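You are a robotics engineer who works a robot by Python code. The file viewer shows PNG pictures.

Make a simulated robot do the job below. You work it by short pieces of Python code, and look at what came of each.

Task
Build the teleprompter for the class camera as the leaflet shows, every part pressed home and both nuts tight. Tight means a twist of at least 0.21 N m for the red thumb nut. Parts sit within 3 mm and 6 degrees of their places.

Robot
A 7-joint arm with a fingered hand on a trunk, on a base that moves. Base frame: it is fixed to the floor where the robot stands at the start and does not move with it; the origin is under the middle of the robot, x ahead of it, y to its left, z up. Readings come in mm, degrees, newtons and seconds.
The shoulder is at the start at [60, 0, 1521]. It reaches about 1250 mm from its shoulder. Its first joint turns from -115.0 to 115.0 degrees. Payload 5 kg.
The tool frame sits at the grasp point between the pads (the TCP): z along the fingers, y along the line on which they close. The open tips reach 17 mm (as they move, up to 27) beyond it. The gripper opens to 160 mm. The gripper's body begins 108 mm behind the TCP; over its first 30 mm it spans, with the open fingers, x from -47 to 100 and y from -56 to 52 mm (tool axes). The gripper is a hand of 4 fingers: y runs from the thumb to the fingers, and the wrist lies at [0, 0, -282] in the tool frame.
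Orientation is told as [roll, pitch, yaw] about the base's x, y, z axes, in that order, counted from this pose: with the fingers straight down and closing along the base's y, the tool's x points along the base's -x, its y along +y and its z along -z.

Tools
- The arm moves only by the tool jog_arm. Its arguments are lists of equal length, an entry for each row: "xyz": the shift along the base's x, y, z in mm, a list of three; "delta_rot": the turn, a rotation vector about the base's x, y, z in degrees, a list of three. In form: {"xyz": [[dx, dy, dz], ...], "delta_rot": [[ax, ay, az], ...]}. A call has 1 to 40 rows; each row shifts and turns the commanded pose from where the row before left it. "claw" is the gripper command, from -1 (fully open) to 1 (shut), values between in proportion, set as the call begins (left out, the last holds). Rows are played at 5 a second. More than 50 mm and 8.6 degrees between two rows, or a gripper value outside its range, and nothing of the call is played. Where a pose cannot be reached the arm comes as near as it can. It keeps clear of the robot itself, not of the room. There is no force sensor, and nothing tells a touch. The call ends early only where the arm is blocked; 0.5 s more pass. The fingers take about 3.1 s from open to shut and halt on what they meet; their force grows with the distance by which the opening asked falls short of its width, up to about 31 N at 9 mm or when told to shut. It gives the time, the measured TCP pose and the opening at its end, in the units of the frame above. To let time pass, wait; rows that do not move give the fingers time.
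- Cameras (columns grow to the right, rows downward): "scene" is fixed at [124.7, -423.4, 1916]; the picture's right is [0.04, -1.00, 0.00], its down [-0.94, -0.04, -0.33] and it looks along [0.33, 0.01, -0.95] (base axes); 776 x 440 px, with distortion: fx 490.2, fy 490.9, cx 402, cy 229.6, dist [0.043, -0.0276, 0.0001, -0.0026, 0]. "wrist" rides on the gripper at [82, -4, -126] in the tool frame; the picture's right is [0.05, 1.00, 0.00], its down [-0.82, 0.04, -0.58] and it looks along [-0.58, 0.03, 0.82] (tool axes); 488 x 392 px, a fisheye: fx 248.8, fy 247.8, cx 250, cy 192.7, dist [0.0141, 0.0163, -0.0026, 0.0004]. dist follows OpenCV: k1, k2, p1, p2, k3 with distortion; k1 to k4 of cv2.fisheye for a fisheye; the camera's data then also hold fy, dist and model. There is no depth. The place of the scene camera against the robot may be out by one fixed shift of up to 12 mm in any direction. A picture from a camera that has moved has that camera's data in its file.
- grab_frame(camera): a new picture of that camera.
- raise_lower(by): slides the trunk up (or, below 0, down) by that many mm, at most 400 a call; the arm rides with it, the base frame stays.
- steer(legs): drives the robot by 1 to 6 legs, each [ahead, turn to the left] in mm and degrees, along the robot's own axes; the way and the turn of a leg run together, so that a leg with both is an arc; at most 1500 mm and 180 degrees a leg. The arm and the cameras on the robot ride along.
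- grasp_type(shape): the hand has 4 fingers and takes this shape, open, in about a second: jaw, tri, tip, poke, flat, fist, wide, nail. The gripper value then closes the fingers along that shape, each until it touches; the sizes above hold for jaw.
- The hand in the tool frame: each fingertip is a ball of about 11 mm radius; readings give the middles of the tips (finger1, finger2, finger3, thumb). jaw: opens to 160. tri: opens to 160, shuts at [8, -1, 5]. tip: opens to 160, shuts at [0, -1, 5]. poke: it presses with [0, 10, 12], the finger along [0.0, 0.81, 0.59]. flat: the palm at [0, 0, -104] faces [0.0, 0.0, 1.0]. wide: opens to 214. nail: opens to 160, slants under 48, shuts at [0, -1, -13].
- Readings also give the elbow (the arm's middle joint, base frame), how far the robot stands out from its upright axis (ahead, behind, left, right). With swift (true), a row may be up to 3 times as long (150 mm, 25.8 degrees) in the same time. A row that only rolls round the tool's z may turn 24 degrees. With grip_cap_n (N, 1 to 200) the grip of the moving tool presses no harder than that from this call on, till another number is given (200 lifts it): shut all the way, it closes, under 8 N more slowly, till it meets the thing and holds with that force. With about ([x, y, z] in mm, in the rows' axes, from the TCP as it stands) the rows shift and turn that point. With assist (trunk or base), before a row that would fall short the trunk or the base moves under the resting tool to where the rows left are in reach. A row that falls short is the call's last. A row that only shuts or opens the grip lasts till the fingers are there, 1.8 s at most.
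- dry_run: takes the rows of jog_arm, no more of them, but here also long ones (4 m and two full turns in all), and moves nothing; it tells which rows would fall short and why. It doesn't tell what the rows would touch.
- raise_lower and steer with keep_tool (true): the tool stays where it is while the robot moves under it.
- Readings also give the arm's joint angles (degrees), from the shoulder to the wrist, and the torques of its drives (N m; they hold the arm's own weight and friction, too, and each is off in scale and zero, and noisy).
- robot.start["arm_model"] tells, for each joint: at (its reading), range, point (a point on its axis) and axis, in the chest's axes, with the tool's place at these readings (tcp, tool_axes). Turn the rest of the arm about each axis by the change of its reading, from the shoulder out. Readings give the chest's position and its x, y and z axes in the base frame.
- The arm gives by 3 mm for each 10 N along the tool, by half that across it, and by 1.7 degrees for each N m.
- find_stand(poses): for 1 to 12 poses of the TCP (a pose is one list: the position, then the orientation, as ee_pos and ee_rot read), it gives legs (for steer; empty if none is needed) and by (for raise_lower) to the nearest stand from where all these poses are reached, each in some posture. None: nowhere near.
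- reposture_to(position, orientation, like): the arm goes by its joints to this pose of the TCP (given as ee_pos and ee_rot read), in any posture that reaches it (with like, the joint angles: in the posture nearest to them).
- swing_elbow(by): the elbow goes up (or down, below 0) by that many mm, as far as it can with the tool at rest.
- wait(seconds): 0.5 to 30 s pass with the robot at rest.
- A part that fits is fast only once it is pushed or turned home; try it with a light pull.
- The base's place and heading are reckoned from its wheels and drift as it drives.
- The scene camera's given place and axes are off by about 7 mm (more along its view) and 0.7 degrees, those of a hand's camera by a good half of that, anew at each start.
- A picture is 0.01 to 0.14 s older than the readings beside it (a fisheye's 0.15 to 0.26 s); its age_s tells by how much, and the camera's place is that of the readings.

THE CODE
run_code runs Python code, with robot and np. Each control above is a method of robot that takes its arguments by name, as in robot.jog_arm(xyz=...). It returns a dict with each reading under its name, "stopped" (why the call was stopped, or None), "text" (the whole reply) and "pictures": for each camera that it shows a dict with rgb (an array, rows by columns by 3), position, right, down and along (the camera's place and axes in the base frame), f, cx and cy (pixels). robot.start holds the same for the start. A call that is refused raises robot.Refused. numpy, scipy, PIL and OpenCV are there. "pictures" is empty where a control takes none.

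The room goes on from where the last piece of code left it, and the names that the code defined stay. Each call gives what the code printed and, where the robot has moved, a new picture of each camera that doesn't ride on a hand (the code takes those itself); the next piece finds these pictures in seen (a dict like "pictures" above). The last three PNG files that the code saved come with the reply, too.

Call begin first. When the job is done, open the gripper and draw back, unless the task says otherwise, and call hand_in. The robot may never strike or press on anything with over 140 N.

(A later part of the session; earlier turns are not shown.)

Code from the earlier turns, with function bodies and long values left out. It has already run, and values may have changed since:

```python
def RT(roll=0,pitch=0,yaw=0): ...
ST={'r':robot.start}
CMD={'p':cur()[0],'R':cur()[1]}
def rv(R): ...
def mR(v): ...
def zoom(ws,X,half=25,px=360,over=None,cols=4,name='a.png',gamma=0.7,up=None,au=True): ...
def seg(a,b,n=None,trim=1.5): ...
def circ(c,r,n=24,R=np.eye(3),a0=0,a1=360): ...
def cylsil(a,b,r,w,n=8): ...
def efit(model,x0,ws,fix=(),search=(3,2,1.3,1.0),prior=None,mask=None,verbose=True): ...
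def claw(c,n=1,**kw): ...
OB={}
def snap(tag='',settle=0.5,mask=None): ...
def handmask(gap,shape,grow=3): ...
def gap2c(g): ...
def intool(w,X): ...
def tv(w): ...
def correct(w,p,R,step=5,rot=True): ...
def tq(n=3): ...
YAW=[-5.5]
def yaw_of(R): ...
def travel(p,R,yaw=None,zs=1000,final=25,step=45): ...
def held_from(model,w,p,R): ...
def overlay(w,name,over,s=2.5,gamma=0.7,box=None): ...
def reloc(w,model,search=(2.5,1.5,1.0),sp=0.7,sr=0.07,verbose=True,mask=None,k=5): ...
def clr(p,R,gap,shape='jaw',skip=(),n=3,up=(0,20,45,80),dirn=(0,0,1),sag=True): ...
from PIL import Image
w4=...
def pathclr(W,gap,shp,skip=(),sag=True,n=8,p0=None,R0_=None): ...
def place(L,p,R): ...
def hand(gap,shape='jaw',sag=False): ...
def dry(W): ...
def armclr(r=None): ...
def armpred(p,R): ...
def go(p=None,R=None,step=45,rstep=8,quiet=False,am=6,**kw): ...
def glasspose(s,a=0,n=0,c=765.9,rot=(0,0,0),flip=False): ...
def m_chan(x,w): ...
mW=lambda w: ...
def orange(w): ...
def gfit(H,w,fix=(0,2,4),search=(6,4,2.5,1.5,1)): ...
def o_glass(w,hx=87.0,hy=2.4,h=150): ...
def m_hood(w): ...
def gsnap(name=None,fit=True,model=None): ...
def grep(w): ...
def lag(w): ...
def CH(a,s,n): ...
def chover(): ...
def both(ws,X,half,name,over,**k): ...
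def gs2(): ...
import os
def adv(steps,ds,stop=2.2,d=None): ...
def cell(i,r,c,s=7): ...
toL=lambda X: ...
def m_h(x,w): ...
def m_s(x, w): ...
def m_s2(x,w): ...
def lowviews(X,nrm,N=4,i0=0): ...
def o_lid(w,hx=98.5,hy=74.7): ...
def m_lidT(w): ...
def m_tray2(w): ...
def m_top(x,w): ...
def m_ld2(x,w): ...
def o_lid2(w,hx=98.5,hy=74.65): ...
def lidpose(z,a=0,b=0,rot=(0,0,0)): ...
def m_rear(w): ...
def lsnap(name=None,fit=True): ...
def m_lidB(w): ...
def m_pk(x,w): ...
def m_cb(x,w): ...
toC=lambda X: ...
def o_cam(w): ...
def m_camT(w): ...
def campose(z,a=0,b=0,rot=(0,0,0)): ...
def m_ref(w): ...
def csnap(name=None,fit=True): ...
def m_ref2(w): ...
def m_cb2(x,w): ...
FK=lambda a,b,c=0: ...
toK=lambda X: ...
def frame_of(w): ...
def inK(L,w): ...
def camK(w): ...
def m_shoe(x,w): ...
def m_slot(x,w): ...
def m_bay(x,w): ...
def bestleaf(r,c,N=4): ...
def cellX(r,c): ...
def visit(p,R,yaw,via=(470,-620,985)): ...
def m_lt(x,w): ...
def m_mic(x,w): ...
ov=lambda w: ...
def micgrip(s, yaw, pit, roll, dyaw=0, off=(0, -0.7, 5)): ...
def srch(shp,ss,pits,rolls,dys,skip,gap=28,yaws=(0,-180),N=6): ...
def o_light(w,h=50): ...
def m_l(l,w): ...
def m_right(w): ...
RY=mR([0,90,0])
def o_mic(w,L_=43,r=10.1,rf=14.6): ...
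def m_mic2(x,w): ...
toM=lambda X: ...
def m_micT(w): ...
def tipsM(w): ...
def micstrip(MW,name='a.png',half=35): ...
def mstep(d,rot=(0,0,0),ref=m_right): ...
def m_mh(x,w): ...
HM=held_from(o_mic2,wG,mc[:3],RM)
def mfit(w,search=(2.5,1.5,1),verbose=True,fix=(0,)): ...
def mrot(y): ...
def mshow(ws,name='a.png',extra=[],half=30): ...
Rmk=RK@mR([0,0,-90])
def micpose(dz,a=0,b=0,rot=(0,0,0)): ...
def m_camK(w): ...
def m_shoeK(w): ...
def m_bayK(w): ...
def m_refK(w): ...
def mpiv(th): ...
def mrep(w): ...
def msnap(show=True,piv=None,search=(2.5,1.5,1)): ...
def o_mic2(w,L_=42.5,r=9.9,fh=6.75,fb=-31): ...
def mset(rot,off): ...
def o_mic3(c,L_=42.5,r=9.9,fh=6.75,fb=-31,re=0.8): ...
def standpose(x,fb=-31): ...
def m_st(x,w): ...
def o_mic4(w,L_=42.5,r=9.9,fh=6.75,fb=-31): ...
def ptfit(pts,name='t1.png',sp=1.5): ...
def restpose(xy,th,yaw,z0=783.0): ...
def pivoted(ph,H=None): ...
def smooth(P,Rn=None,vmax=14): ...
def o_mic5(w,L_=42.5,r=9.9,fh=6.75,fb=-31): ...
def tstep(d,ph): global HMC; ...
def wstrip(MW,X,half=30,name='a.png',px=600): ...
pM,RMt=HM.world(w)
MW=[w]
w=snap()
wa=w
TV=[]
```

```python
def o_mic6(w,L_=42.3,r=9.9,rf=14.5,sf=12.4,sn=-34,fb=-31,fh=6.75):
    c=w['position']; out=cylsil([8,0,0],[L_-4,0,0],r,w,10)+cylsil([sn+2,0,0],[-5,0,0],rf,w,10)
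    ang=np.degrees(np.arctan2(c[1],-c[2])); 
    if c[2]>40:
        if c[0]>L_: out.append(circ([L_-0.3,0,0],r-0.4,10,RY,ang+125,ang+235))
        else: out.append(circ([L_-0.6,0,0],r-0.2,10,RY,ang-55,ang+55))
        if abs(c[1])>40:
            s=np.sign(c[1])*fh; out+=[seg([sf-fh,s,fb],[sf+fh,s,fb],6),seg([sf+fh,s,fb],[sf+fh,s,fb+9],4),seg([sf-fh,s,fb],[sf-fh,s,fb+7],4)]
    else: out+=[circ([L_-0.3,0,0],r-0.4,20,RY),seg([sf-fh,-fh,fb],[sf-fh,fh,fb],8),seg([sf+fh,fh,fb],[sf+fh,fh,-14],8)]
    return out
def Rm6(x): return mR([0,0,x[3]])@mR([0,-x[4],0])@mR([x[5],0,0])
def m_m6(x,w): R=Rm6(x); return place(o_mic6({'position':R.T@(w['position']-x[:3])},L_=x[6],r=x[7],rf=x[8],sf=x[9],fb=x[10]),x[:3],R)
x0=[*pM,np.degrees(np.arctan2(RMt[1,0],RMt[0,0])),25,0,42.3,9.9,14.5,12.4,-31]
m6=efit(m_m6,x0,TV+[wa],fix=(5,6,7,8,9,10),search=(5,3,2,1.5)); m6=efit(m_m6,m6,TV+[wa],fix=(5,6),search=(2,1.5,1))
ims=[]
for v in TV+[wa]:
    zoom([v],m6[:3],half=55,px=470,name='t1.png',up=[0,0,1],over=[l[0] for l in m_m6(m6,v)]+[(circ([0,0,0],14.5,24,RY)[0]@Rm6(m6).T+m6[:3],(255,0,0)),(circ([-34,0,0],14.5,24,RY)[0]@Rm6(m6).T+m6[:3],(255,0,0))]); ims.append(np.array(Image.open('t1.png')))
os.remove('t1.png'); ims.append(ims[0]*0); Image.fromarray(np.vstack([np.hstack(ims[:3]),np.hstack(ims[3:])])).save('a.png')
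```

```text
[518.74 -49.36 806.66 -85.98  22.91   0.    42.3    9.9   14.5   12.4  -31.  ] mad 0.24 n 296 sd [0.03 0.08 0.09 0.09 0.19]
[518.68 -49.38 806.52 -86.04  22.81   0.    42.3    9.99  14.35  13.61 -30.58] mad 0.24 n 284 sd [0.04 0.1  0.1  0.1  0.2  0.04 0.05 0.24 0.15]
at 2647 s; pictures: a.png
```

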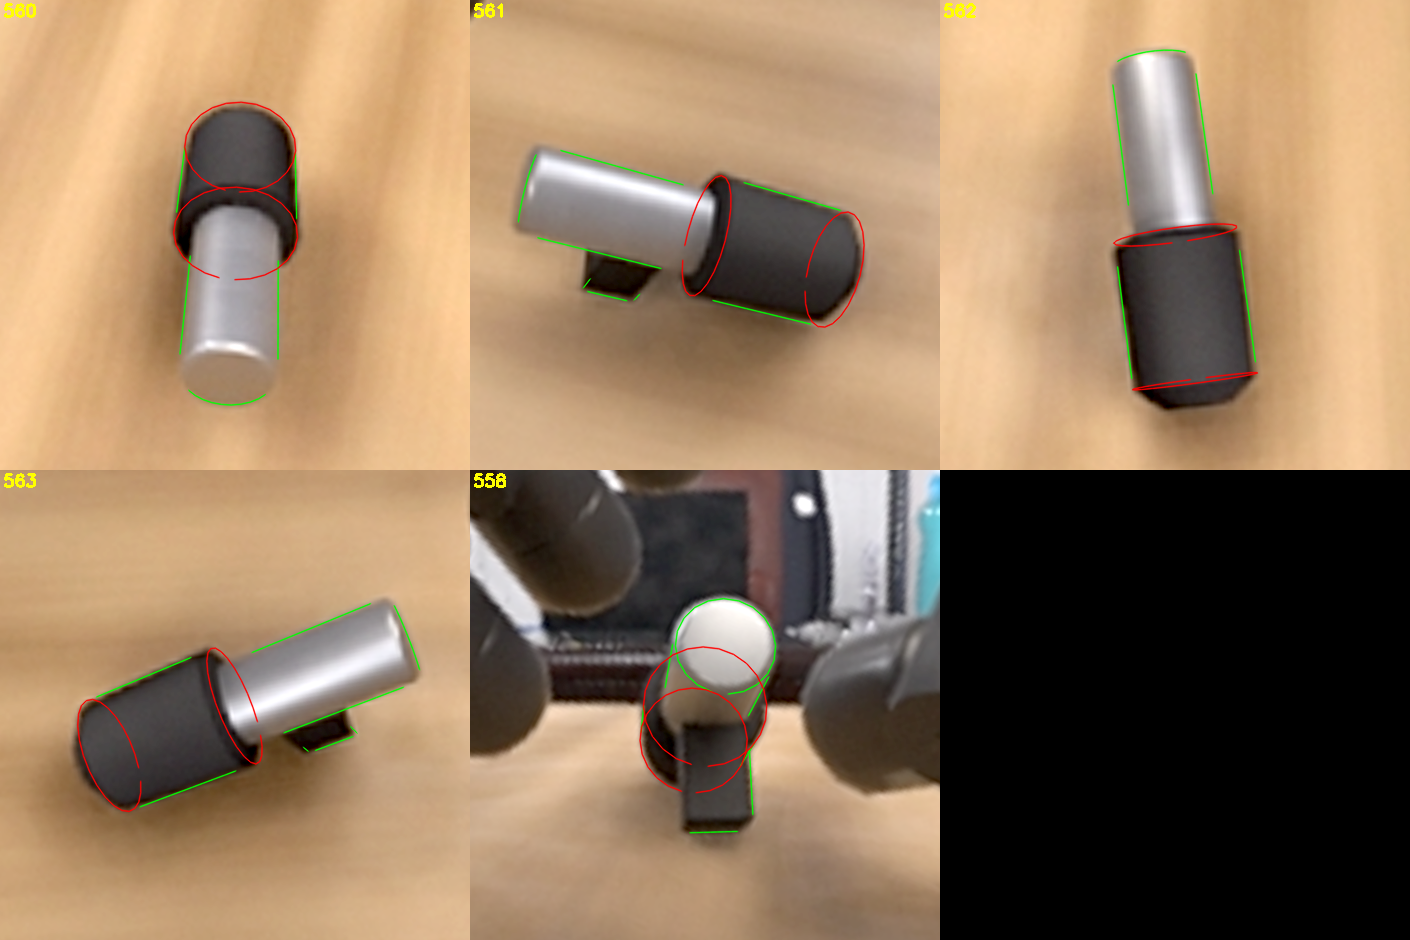

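```python
import inspect
for k in ['mic','foam']: OB.pop(k,None)
SF=13.0
def micgrasp(po,Rm,phi=20,s0=8.5,pre=4.15,y0=-2.1,z0=5.0):
    # mic axes in tool frame
    Rt=mR([0,0,pre])@mR([phi,0,0])@np.diag([1.,-1,-1])
    R=Rm@Rt.T; p=po+Rm@[s0,0,0]-R@[0,y0,z0]
    return p,R,Rt
pg,Rg,Rt=micgrasp(m6[:3],Rm6(m6)); print(pg,Rg,'foot dir in tool',Rt@[0,0,-1],'tail',Rt@[1,0,0])
print(yaw_of(Rg),clr(pg,Rg,48,'jaw',n=4,up=(0,),sag=False),clr(pg,Rg,48,'jaw',skip=('table',),n=4,up=(0,30,60,100),dirn=-Rg[:,2],sag=False),armpred(pg,Rg))
po,Rm_=micpose(0); pp,Rp,_=micgrasp(po,Rm_); print(pp,yaw_of(Rp),clr(pp,Rp,48,'jaw',n=4,up=(0,20,50),sag=False),armpred(pp,Rp),armpred(pp+[0,0,40],Rp))
S=hand(48,'jaw'); X=pg+S[:,:3]@Rg.T; print('lowest',(X[:,2]-S[:,3]).min())
```

```text
(array([ 660. , -380. ,  742.5]), array([[ 0.99,  0.11,  0.  ],
       [-0.11,  0.99, -0.  ],
       [-0.  ,  0.  ,  1.  ]]), array([330. , 540. ,  42.5])) (W)
[518.83 -55.26 814.86] [[ 0.13 -0.94 -0.32]
 [-0.92  0.   -0.39]
 [ 0.36  0.34 -0.87]] foot dir in tool [ 0.02 -0.34  0.94] tail [1.   0.07 0.  ]
94.03495723955471 [(1.9, 'table'), (31.8, 'lidB'), (36.8, 'redB'), (42.2, 'slotN')] [(12.3, 'lidB'), (16.6, 'redB'), (24.8, 'redBrail'), (27.7, 'backB')] (209.1, 'shelf')
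[ 749.78 -110.17  940.15] 90.4654092422754 [(8.3, 'camB'), (13.0, 'shoeB'), (22.0, 'lensB'), (34.3, 'lidB')] (47.4, 'shelf') (25.1, 'shelf')
lowest 786.8970008646538
at 2647 s; pictures: none, as the robot has not moved
```

```python
p0=np.array([500,-70,960.])
for way in ([45,90],[-90,-180,-266]):
    W=[(p0,RT(0,0,y)) for y in way]+[(pg+[0,0,80],Rg),(pg,Rg),(pg+[0,0,60],Rg),(np.array([520,-110,975.]),Rp),(pp+[0,0,35],Rp),(pp,Rp)]
    print(way,dry(W)); print()
print(robot.start['arm_model'])
```

```text
[45, 90] every row is in reach
fingertips at the last pose, as now bent (base frame): [[688.0, -141.0, 956.0], [687.0, -112.0, 957.0], [688.0, -81.0, 956.0], [813.0, -110.0, 914.0]]

[-90, -180, -266] every row is in reach
fingertips at the last pose, as now bent (base frame): [[688.0, -141.0, 956.0], [687.0, -112.0, 957.0], [688.0, -81.0, 956.0], [813.0, -110.0, 914.0]]

{'at': [105.84, 61.17, 32.18, 93.16, -46.66, 39.93, -139.88], 'range': [[-112.0, 112.0], [-18.0, 155.0], [-147.0, 147.0], [2.0, 147.0], [-164.0, 164.0], [-115.0, 115.0], [-172.0, 172.0]], 'point': [[60.0, 0.4, -99.9], [60.0, 0.4, 0.1], [24.2, -125.8, 72.3], [-42.1, -443.5, 208.9], [9.6, -553.5, 114.9], [139.1, -707.4, -125.4], [139.1, -707.4, -195.4]], 'axis': [[0.0, -0.0003, -1.0], [0.962, -0.273, 0.0001], [-0.2392, -0.8426, 0.4824], [0.8843, 0.0161, 0.4666], [0.4135, -0.491, -0.7668], [0.7646, 0.6445, -0.0004], [-0.0002, -0.0003, -1.0]], 'slides': [False, False, False, False, False, False, False], 'tcp': [139.1, -707.5, -407.1], 'tool_axes': [[-1.0, -0.0001, 0.0002], [-0.0001, 1.0, -0.0003], [-0.0002, -0.0003, -1.0]]}
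at 2647 s; pictures: scene
```

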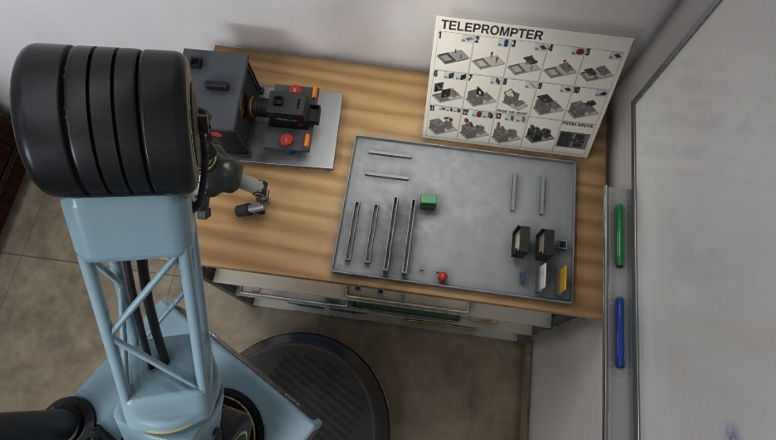

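```python
W=[(np.array([505,-40,930.]),CMD['R']),(np.array([495,-50,930.]),RT(0,0,90)),(pg+[-5,0,75],Rg)]
print(pathclr(W,108,'jaw',sag=False))
go(*W[0],step=25,quiet=True); claw(gap2c(60),3)
go(*W[1],quiet=True); YAW[0]=90; print(ST['r']['joint angles'])
go(*W[2],step=20); YAW[0]=94; print(ST['r']['joint angles'],armclr())
w1=snap(); 
x=efit(m_m6,m6,[w1],fix=(2,4,5,6,7,8,9,10))
overlay(w1,'a.png',[c for c in m_m6(x,w1)],s=2.5)
```

```text
[(84.3, 'table'), (78.8, 'lidB'), (37.8, 'lidB')]
[7.0, 33.6, 59.9, 132.0, -48.1, 40.5, -126.7]
t 2654.5 pos [515.0, -55.3, 891.4] rot [21.3, 21.4, 98.7] gap 60.2 stop None q [-15.4, 47.4, 47.0, 114.8, -48.2, 72.0, -126.3] elb [412.7, -218.3, 1460.0]
[-15.4, 47.4, 47.0, 114.8, -48.2, 72.0, -126.3] (181.1, 'shelf')
[518.15 -49.37 806.52 -86.12  22.81   0.    42.3    9.99  14.35  13.61 -30.58] mad 0.12 n 47 sd [0.08 0.1  0.19]
Traceback (most recent call last):
  File "code350", line 8, in <module>
    overlay(w1,'a.png',[c for c in m_m6(x,w1)],s=2.5)
    ~~~~~~~^^^^^^^^^^^^^^^^^^^^^^^^^^^^^^^^^^^^^^^^^^
  File "code71", line 32, in overlay
    q=(proj(w,pl_)+0.5)*s-0.5; cv2.polylines(im,[np.round(q*16).astype(np.int32)],False,col,1,cv2.LINE_AA,4)
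                               ~~~~~~~~~~~~~^^^^^^^^^^^^^^^^^^^^^^^^^^^^^^^^^^^^^^^^^^^^^^^^^^^^^^^^^^^^^^^^
cv2.error: OpenCV(4.12.0) :-1: error: (-5:Bad argument) in function 'polylines'
> Overload resolution failed:
>  - Scalar value for argument 'color' is longer than 4
>  - Scalar value for argument 'color' is longer than 4
at 2655 s; pictures: scene
```

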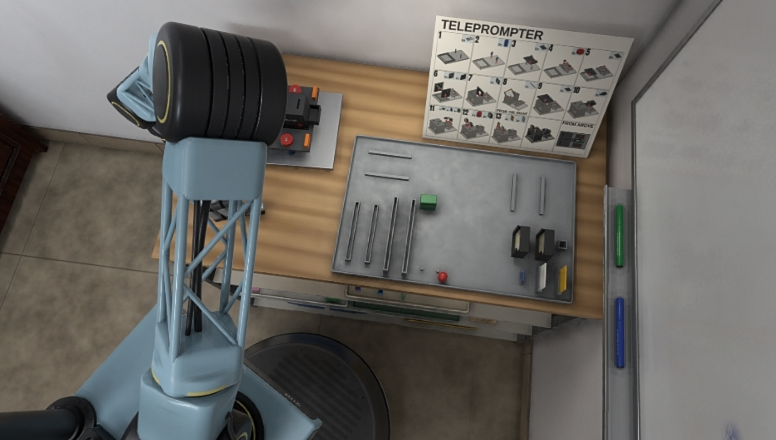

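```python
def ov(model): return [c[0] for c in model]
go(pg-Rg[:,2]*22+[0,0,6],Rg,step=12); w2=snap()
x2=efit(m_m6,m6,[w2],fix=(2,4,5,6,7,8,9,10))
x12=efit(m_m6,x2,[w1,w2],fix=(5,6,7,8))
both([w1,w2],m6[:3]+[0,-8,-5],50,'a.png',ov(m_m6(x12,w2))); os.remove('t1.png'); os.remove('t2.png')
overlay(w2,'b.png',[],s=2)
print(w2['tp']-w2['cmd_p'],rv(w2['tR']@w2['cmd_R'].T),w2['tips'])
```

```text
t 2656.5 pos [528.0, -46.1, 841.0] rot [21.6, 21.5, 98.6] gap 60.2 stop None q [-18.2, 53.2, 44.4, 111.8, -51.6, 70.7, -123.9] elb [446.5, -207.7, 1414.9]
[518.51 -50.2  806.52 -85.68  22.81   0.    42.3    9.99  14.35  13.61 -30.58] mad 0.14 n 60 sd [0.06 0.09 0.16]
[517.71 -50.36 804.68 -85.35  23.87   0.    42.3    9.99  14.35  10.75 -30.7 ] mad 0.21 n 108 sd [0.19 0.19 0.49 0.44 1.   0.57 0.5 ]
[2.61 1.45 0.84] [-0.1  -0.18  0.43] [[ 29.9  40.2   5.7]
 [ -0.2  40.3   5.8]
 [-29.6  39.9   7.3]
 [  0.6 -42.7   3.7]]
at 2657 s; pictures: scene, a.png, b.png
```

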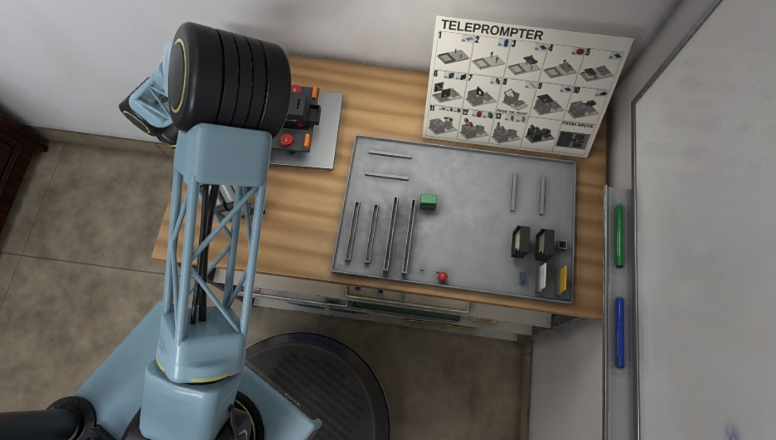

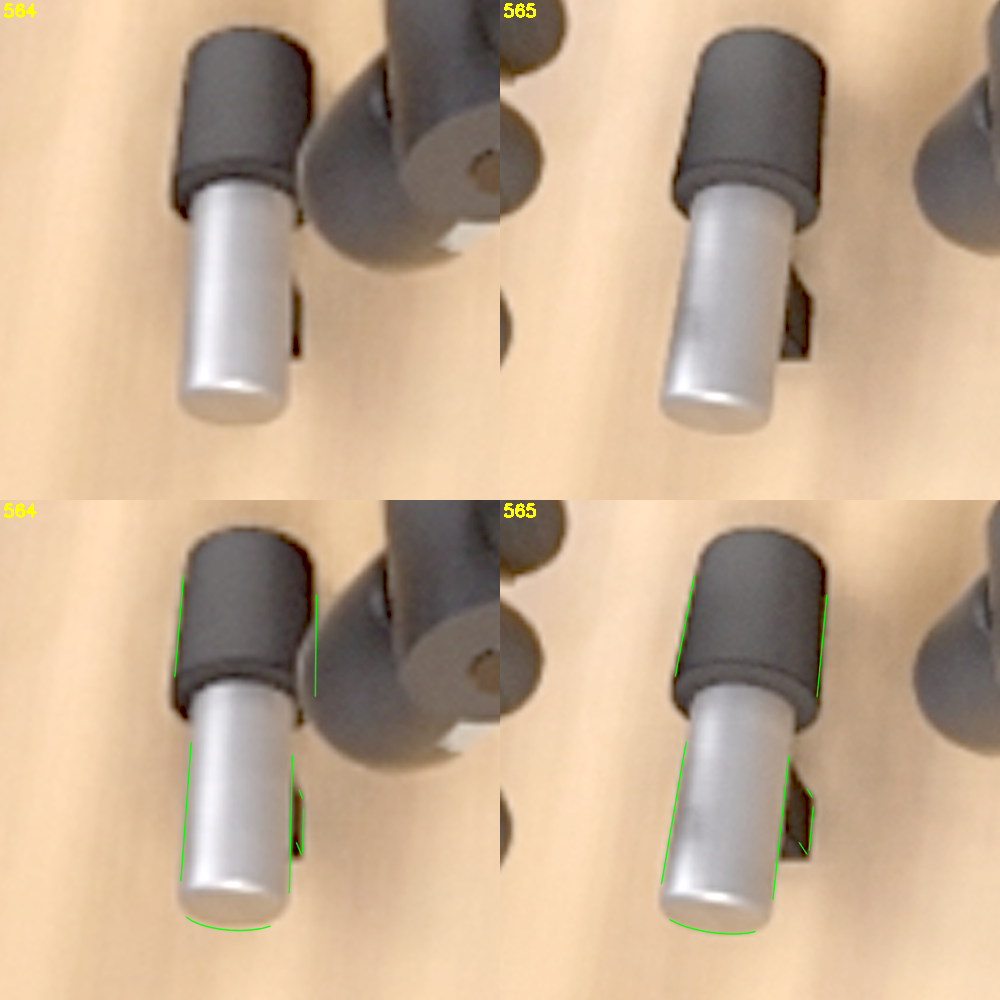

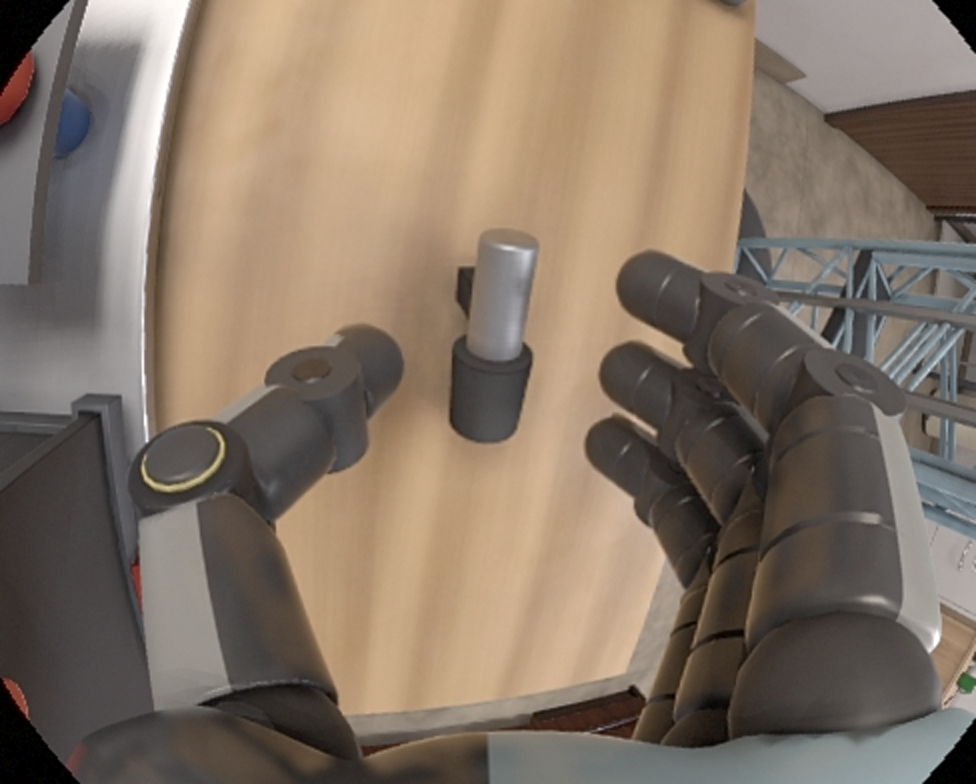

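```python
m7=m6.copy(); m7[:4]=[518.3,-50.0,806.2,-85.7]
pg,Rg,Rt=micgrasp(m7[:3],Rm6(m7))
claw(gap2c(44),3)
correct(w2,pg-Rg[:,2]*10,Rg,step=6); w3=snap()
x3=efit(m_m6,m7,[w3],fix=(2,4,5,6,7,8,9,10))
correct(w3,pg,Rg,step=4); w4=snap()
x4=efit(m_m6,m7,[w4],fix=(2,4,5,6,7,8,9,10))
for w,x in ((w3,x3),(w4,x4)):
    print('axis pts in tool',intool(w,x[:3]+Rm6(x)@[-21.5,0,0]),intool(w,x[:3]+Rm6(x)@[8.5,0,0]),intool(w,x[:3]+Rm6(x)@[38.5,0,0]),w['tips'].ravel())
both([w3,w4],m6[:3]+[0,-8,-5],50,'a.png',ov(m_m6(x4,w4))); os.remove('t1.png'); os.remove('t2.png')
```

```text
Traceback (most recent call last):
  File "code352", line 5, in <module>
    x3=efit(m_m6,m7,[w3],fix=(2,4,5,6,7,8,9,10))
  File "code43", line 42, in efit
    o=least_squares(f,x[fr],loss='cauchy',f_scale=max(0.3,s/4),diff_step=None,x_scale=1.0); x[fr]=o.x
  File "code43", line 39, in f
    r=[((proj(w,cat(model(xx,w))[0])-e[0])*e[1]).sum(1)*e[2] for w,e in zip(ws,E)]
         ~~~~~~~~~~~~~~~~~~~~~~~~~~~^~~~~
ValueError: operands could not be broadcast together with shapes (50,2) (64,2)
at 2660 s; pictures: scene
```

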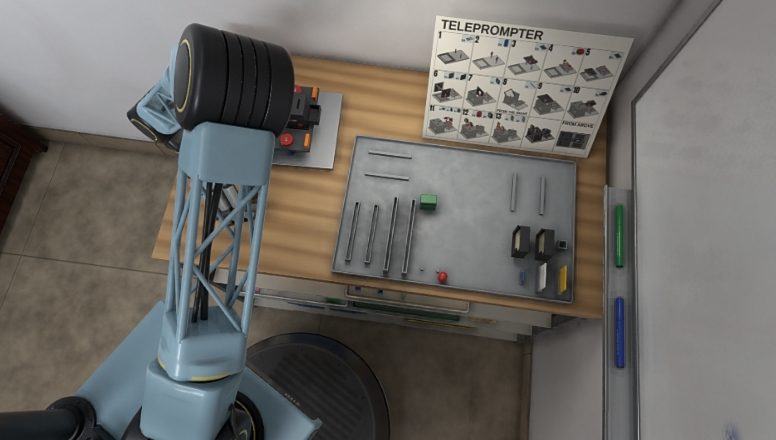

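```python
def o_mic7(w,L_=42.3,r=9.99,rf=14.35,sf=13.0,fb=-30.7,fh=6.75,sn=-33):
    c=w['position']; out=cylsil([9,0,0],[L_-5,0,0],r,w,10)+cylsil([sn+2,0,0],[-6,0,0],rf,w,10)
    ang=np.degrees(np.arctan2(c[1],-c[2]))
    out.append(circ([L_-0.3,0,0],r-0.4,10,RY,ang+125,ang+235))
    out+=[seg([sf-fh+1,fh,fb],[sf+fh-1,fh,fb],8),seg([sf+fh,fh-0.7,fb],[sf+fh,fh-3,fb],3),seg([sf-fh,fh,fb+1],[sf-fh,fh,fb+7],4)]
    return out
def m_m7(x,w): R=Rm6(x); return place(o_mic7({'position':R.T@(w['position']-x[:3])},L_=x[6],r=x[7],rf=x[8],sf=x[9],fb=x[10]),x[:3],R)
m7[9]=13
x3=efit(m_m7,m7,[w3],fix=(2,4,5,6,7,8,10))
x23=efit(m_m7,m7,[w2,w3],fix=(2,4,5,6,7,8,10))
both([w2,w3],m6[:3]+[0,-8,-5],50,'a.png',ov(m_m7(x3,w3))); os.remove('t1.png'); os.remove('t2.png')
for w,x in ((w3,x3),):
    print('axis pts in tool',intool(w,x[:3]+Rm6(x)@[-21.5,0,0]),intool(w,x[:3]+Rm6(x)@[8.5,0,0]),intool(w,x[:3]+Rm6(x)@[38.5,0,0]),w['tips'].ravel())
```

```text
[519.15 -49.39 806.2  -85.92  22.81   0.    42.3    9.99  14.35  11.96 -30.58] mad 0.14 n 65 sd [0.05 0.09 0.14 0.16]
[518.84 -49.41 806.2  -85.55  22.81   0.    42.3    9.99  14.35  11.97 -30.58] mad 0.36 n 111 sd [0.06 0.08 0.15 0.17]
axis pts in tool [-30.22  -3.89  15.54] [-0.3  -1.65 15.64] [29.62  0.6  15.75] [ 30.   32.6   6.5  -0.3  33.4   6.5 -30.   31.7   6.2  -0.1 -35.1   3.5]
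at 2660 s; pictures: a.png
```

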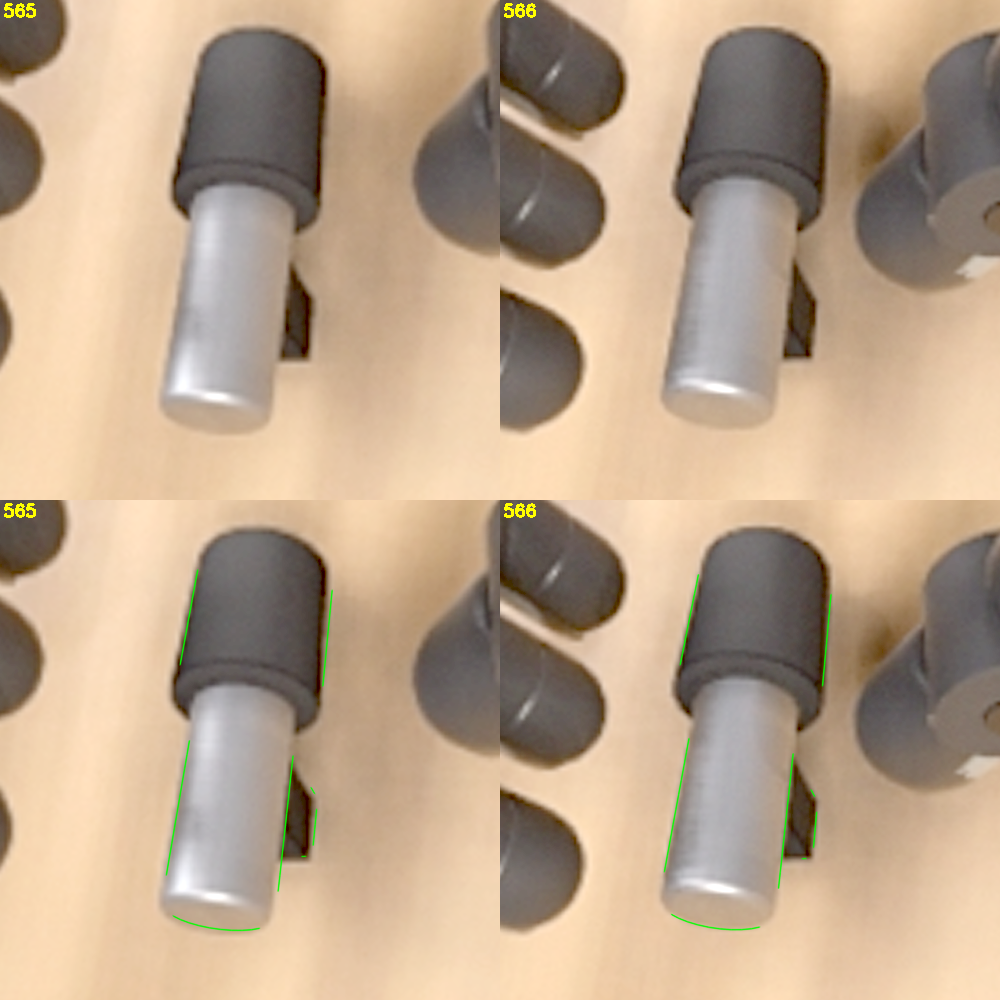

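```python
go(CMD['p']+w3['tR']@[0,0.4,10.4],step=4,quiet=True)
claw(gap2c(30),3); w4=snap()
x4=efit(m_m7,x3,[w4],fix=(2,4,5,6,7,8,9,10))
print('axis pts in tool',[intool(w4,x4[:3]+Rm6(x4)@[s,0,0]) for s in (-21.5,8.5,38.5)],w4['tips'].ravel())
both([w4],m6[:3]+[0,-8,-5],50,'a.png',ov(m_m7(x4,w4))); os.remove('t1.png'); os.remove('t2.png')
```

```text
[518.51 -49.62 806.2  -85.67  22.81   0.    42.3    9.99  14.35  11.96 -30.58] mad 0.15 n 59 sd [0.06 0.09 0.15]
axis pts in tool [array([-31.02,  -5.63,   3.75]), array([-1.1 , -3.37,  3.82]), array([28.81, -1.1 ,  3.88])] [ 29.4  25.1   7.2   0.   25.4   6.3 -30.2  25.6   6.2   0.1 -28.2   3.9]
at 2663 s; pictures: scene, a.png
```

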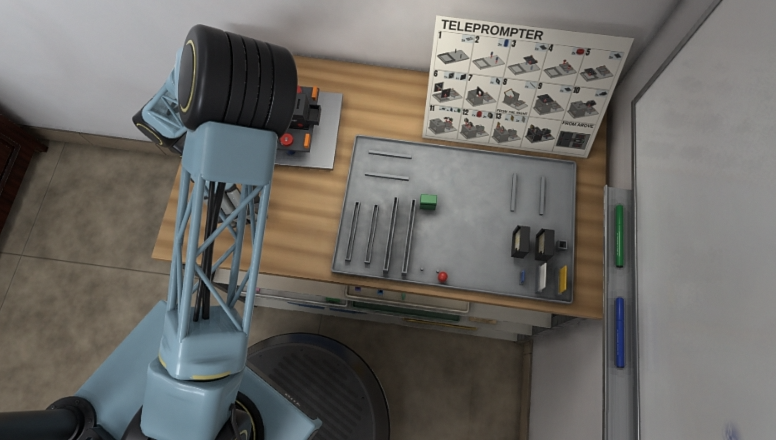

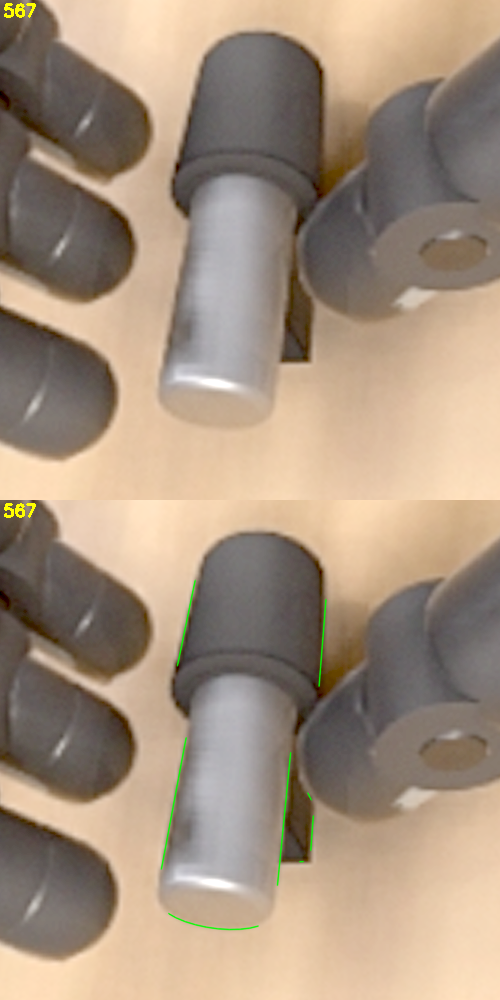

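```python
go(CMD['p']+w4['tR']@[-0.7,-0.7,-0.8],step=2,quiet=True); robot.wait(seconds=0.5)
claw(1,1,grip_cap_n=4); claw(1,3); w5=snap()
print(w5['gap'],w5['tips'].ravel())
x5=efit(m_m7,x4,[w5],fix=(2,4,6,7,8,9,10))
print('axis pts in tool',[intool(w5,x5[:3]+Rm6(x5)@[s,0,0]) for s in (-21.5,8.5,38.5)])
both([w4,w5],m6[:3]+[0,-8,-5],50,'a.png',ov(m_m7(x5,w5))); os.remove('t1.png'); os.remove('t2.png')
```

```text
18.6 [ 30.2  16.4   6.   -0.8  15.8   6.5 -29.5  20.6   5.7   0.3 -24.5   4.2]
[517.72 -48.79 806.2  -82.11  22.81  -0.43  42.3    9.99  14.35  11.96 -30.58] mad 0.12 n 36 sd [0.07 0.07 0.17 0.24]
axis pts in tool [array([-30.51,  -3.31,   4.42]), array([-0.52, -2.65,  3.9 ]), array([29.47, -1.99,  3.39])]
at 2666 s; pictures: scene, a.png
```

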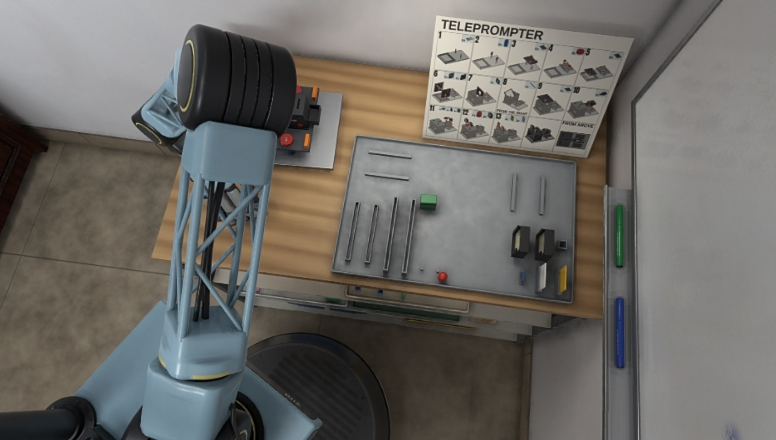

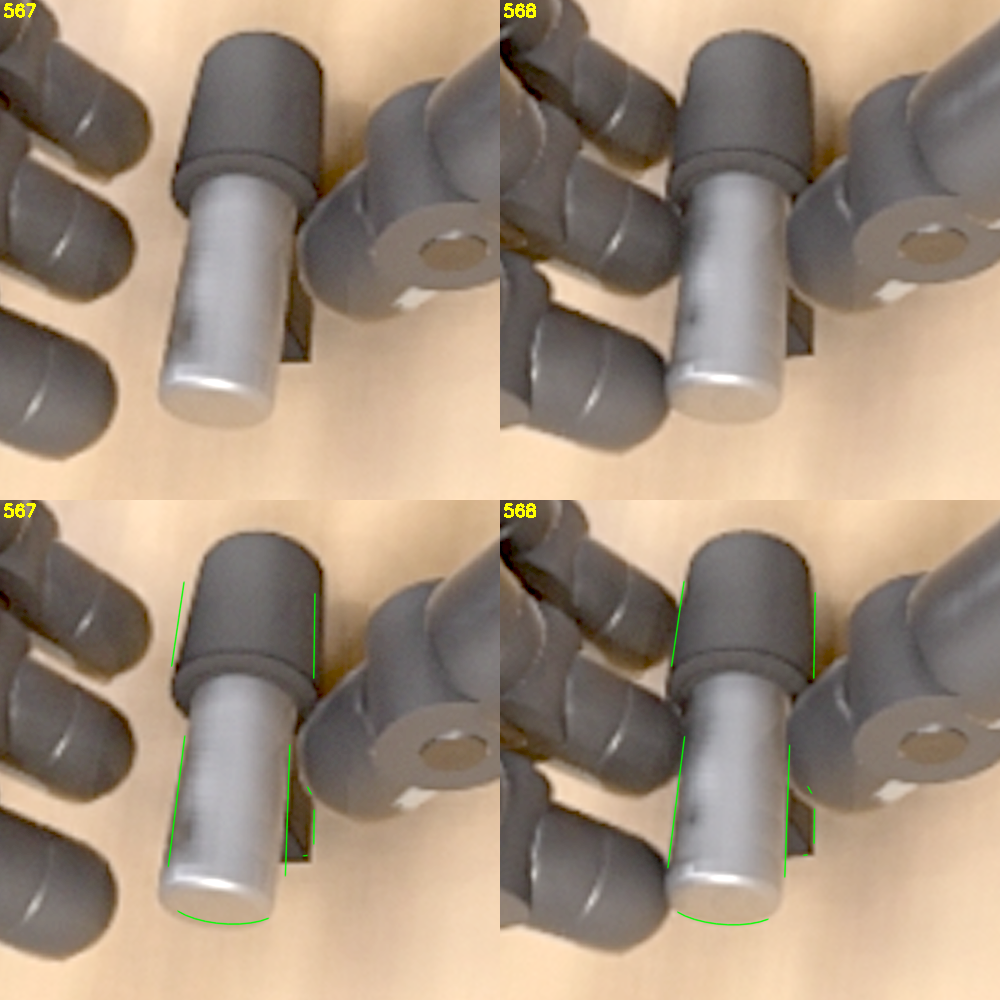

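```python
H7=held_from(o_mic7,w5,x5[:3],Rm6(x5)); H7.R0=H7.R.copy()
claw(1,3,grip_cap_n=18); w6=snap()
def fit7(w,fix=(),search=(2.5,1.5,1.0),prior=(2,2,1.0,6,3,3),verbose=True):
    t=tv(w); t['mask']=handmask(w['gap'],w['shape'],-4)
    P0=np.array([8.5,0,0])
    def pose(x): R=H7.R@mR(x[3:]); return H7.p+H7.R@(P0+x[:3])-R@P0,R
    def mod(x,w_):
        p,R=pose(x); return place(o_mic7({'position':R.T@(w_['position']-p)},sf=12.2),p,R)
    x=efit(mod,np.zeros(6),[t],fix=fix,search=search,prior=prior,verbose=verbose); H7.p,H7.R=pose(x)
    if verbose: print('rot since grasp',rv(H7.R0.T@H7.R),'pinch pt',H7.p+H7.R@P0,'foot',H7.p+H7.R@[12.2,0,-30.7],'tips',w['tips'].ravel())
def ov7(w):
    p,R=H7.world(w); return ov(place(o_mic7({'position':R.T@(w['position']-p)},sf=12.2),p,R))
fit7(w6)
go(CMD['p']+[0,0,30],step=8,quiet=True); w7=snap(); fit7(w7)
both([w7],w7['tp']+w7['tR']@[5,0,10],45,'a.png',ov7(w7)); os.remove('t1.png'); os.remove('t2.png')
```

```text
[-0.44 -0.51 -0.7   1.84  0.14  0.65] mad 0.09 n 54 sd [0.24 0.22 0.52 0.25 0.34 0.22]
rot since grasp [1.84 0.14 0.65] pinch pt [-0.96 -2.44  4.75] foot [  3.42 -14.46  32.9 ] tips [ 29.6  14.    5.8  -0.2  15.1   6.2 -30.2  18.8   5.1   0.5 -23.4   4.1]
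[-0.13 -0.08 -0.23  0.09  0.11  0.02] mad 0.11 n 56 sd [0.22 0.22 0.48 0.25 0.33 0.23]
rot since grasp [1.93 0.25 0.67] pinch pt [-1.08 -2.45  5.  ] foot [  3.23 -14.53  33.13] tips [ 29.6  14.    5.8  -0.2  15.1   6.2 -30.2  18.8   5.1   0.5 -23.4   4.1]
at 2669 s; pictures: scene, a.png
```

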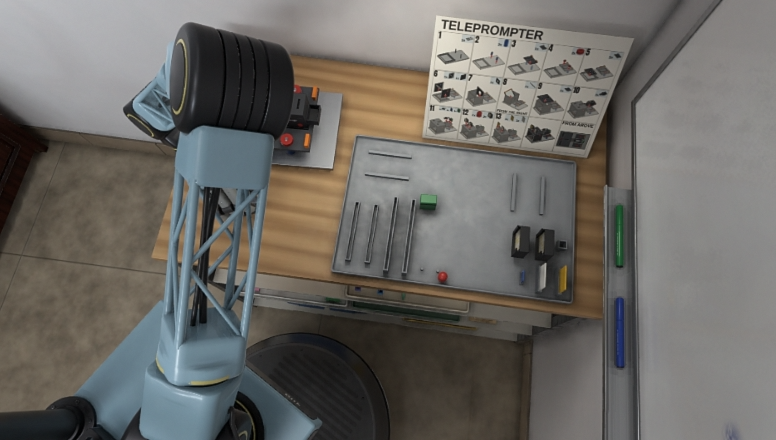

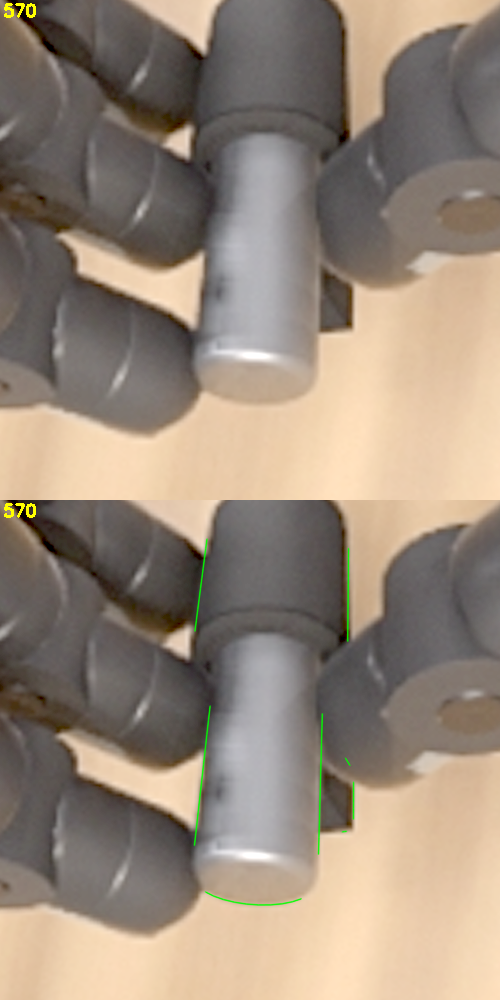

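```python
SF=12.2
def micpose(dz,a=0,b=0,rot=(0,0,0)):
    R=Rmk@mR(rot); return FK(a,18+b,dz)-R@[SF,0,-30.7],R
pT,RT_=H7.toolpose(*micpose(30)); print(pT,yaw_of(RT_),armpred(pT,RT_))
go([505,-100,900],RT_,step=20,rstep=4,quiet=True); w8=snap(); fit7(w8)
robot.wait(seconds=3); w9=snap(); fit7(w9)
both([w8,w9],w9['tp']+w9['tR']@[5,0,10],45,'a.png',ov7(w9)); os.remove('t1.png'); os.remove('t2.png')
print(ST['r']['joint angles'])
```

```text
[ 749.6  -111.85  969.98] 86.64910720261148 (31.2, 'shelf')
[-0.04 -0.09 -0.13  0.01  0.13  0.15] mad 0.09 n 58 sd [0.24 0.22 0.52 0.22 0.38 0.22]
rot since grasp [1.94 0.38 0.83] pinch pt [-1.12 -2.42  5.15] foot [  3.12 -14.52  33.29] tips [ 29.6  14.    5.8  -0.2  15.1   6.2 -30.2  18.8   5.1   0.5 -23.4   4.1]
[-0.02  0.13  0.08 -0.16 -0.39  0.27] mad 0.11 n 55 sd [0.23 0.21 0.51 0.22 0.33 0.2 ]
rot since grasp [ 1.79 -0.02  1.09] pinch pt [-1.14 -2.51  5.03] foot [  3.31 -14.54  33.17] tips [ 29.6  14.    5.8  -0.2  15.1   6.2 -30.2  18.8   5.1   0.5 -23.4   4.1]
[6.9, 48.9, 55.4, 116.3, -36.7, 63.3, -140.8]
at 2676 s; pictures: scene, a.png
```

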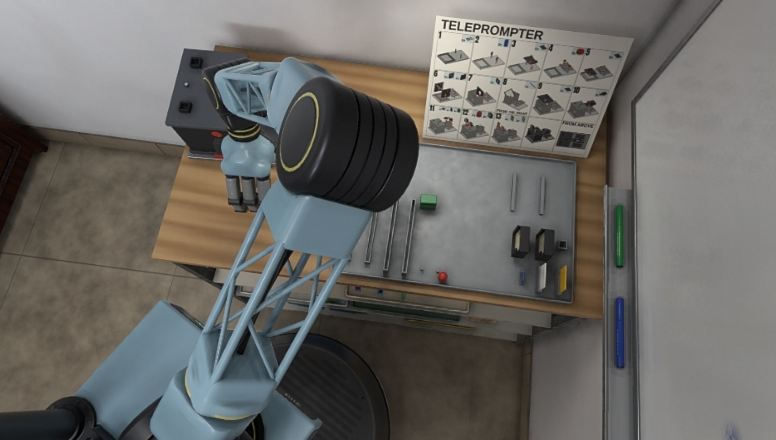

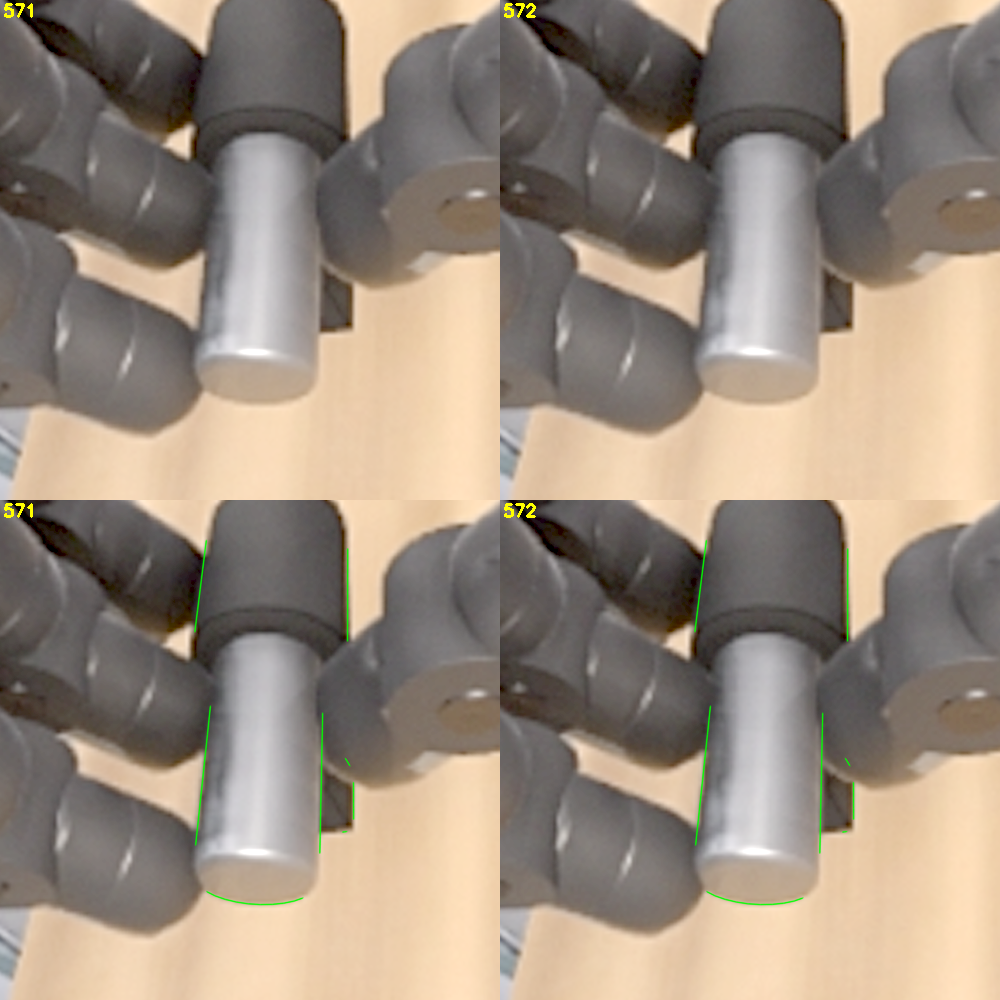

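```python
pT,RT_=H7.toolpose(*micpose(28))
W=[(np.array([520,-112,pT[2]+3]),RT_),(np.array([650,-112,pT[2]+3]),RT_),(np.array([710,-112,pT[2]+1]),RT_),(pT,RT_)]
print(pathclr(W,18,'jaw',sag=False))
for p,R in W:
    go(p,R,step=20,quiet=True); print(ST['r']['ee_pos'],armclr(),ST['r']['joint angles'],ST['r']['stopped'])
    if armclr()[0]<25: break
w10=snap(); reloc(w10,m_refK)
def rep7(w):
    p,R=H7.world(w); print('mic rot',rv(Rmk.T@R),'foot',toK(p+R@[SF,0,-30.7])-[0,18,0])
rep7(w10)
overlay(w10,'a.png',ov(m_refK(w10))+[(c,(255,0,0)) for c in ov7(w10)],s=2.5)
```

```text
[(89.1, 'lidB'), (53.1, 'lidB'), (33.8, 'shoeB'), (31.6, 'shoeB')]
[523.1, -113.5, 970.9] (146.1, 'shelf') [10.6, 44.0, 60.0, 113.4, -31.7, 69.8, -144.4] None
[652.6, -112.1, 969.9] (75.9, 'shelf') [0.5, 53.2, 55.4, 91.7, -33.9, 80.4, -147.8] None
[713.7, -112.2, 969.1] (59.9, 'shelf') [-4.0, 58.1, 54.4, 80.4, -35.7, 85.6, -149.8] None
[753.1, -111.8, 968.0] (55.2, 'shelf') [-7.7, 61.3, 53.2, 71.6, -36.3, 89.5, -152.1] None
reloc [0.39 1.58 0.63 0.   0.01 0.  ] mad 0.22 n 204 true-cmd [2.56 2.3  0.96] [-0.35  0.02  0.38]
mic rot [ 0.   -0.35  0.39] foot [ 2.43  2.23 28.98]
at 2682 s; pictures: scene, a.png
```

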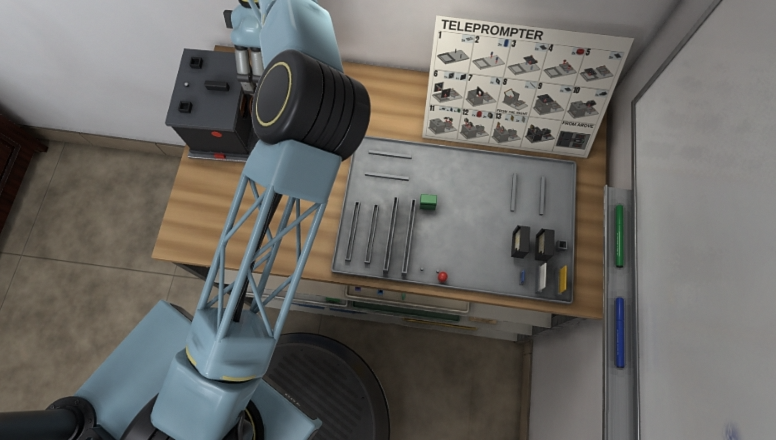

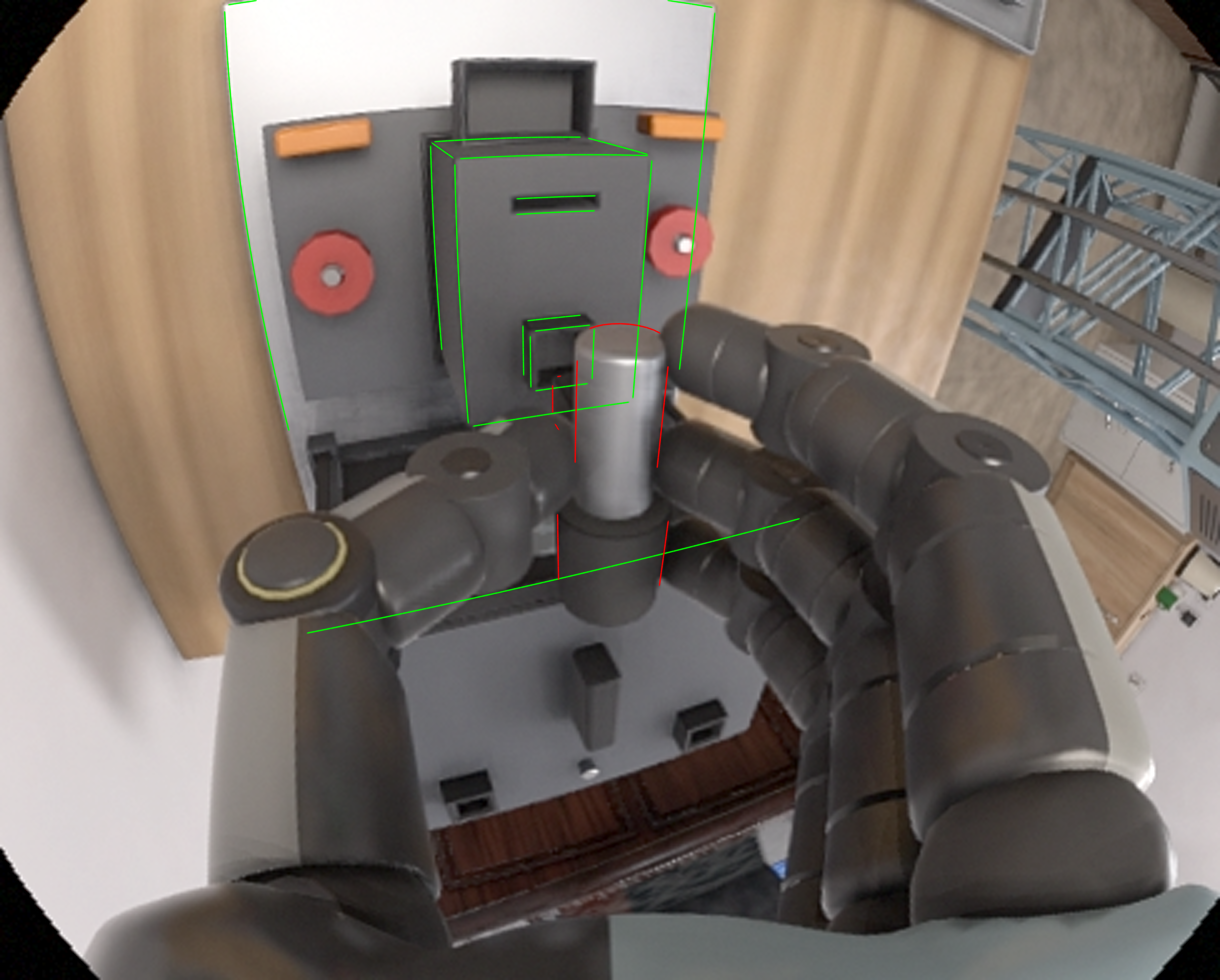

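```python
correct(w10,*H7.toolpose(*micpose(15)),step=5); w11=snap(); reloc(w11,m_refK); rep7(w11)
correct(w11,*H7.toolpose(*micpose(11)),step=3); w12=snap(); reloc(w12,m_refK); rep7(w12)
both([w11,w12],FK(0,18,8),22,'a.png',ov(m_refK(w12))+[(c,(255,0,0)) for c in ov7(w12)]); os.remove('t1.png'); os.remove('t2.png')
```

```text
reloc [ 0.11  0.76  0.73  0.   -0.    0.  ] mad 0.20 n 188 true-cmd [3.16 1.59 0.4 ] [-0.18  0.09  0.2 ]
mic rot [-0.08  0.16 -0.18] foot [ 0.59 -0.56 14.43]
reloc [-0.89  0.86  1.39  0.    0.01  0.  ] mad 0.20 n 190 true-cmd [3.27 1.44 0.85] [-0.01  0.22  0.04]
mic rot [-0.14  0.16 -0.16] foot [ 0.03 -0.05 11.44]
at 2685 s; pictures: scene, a.png
```

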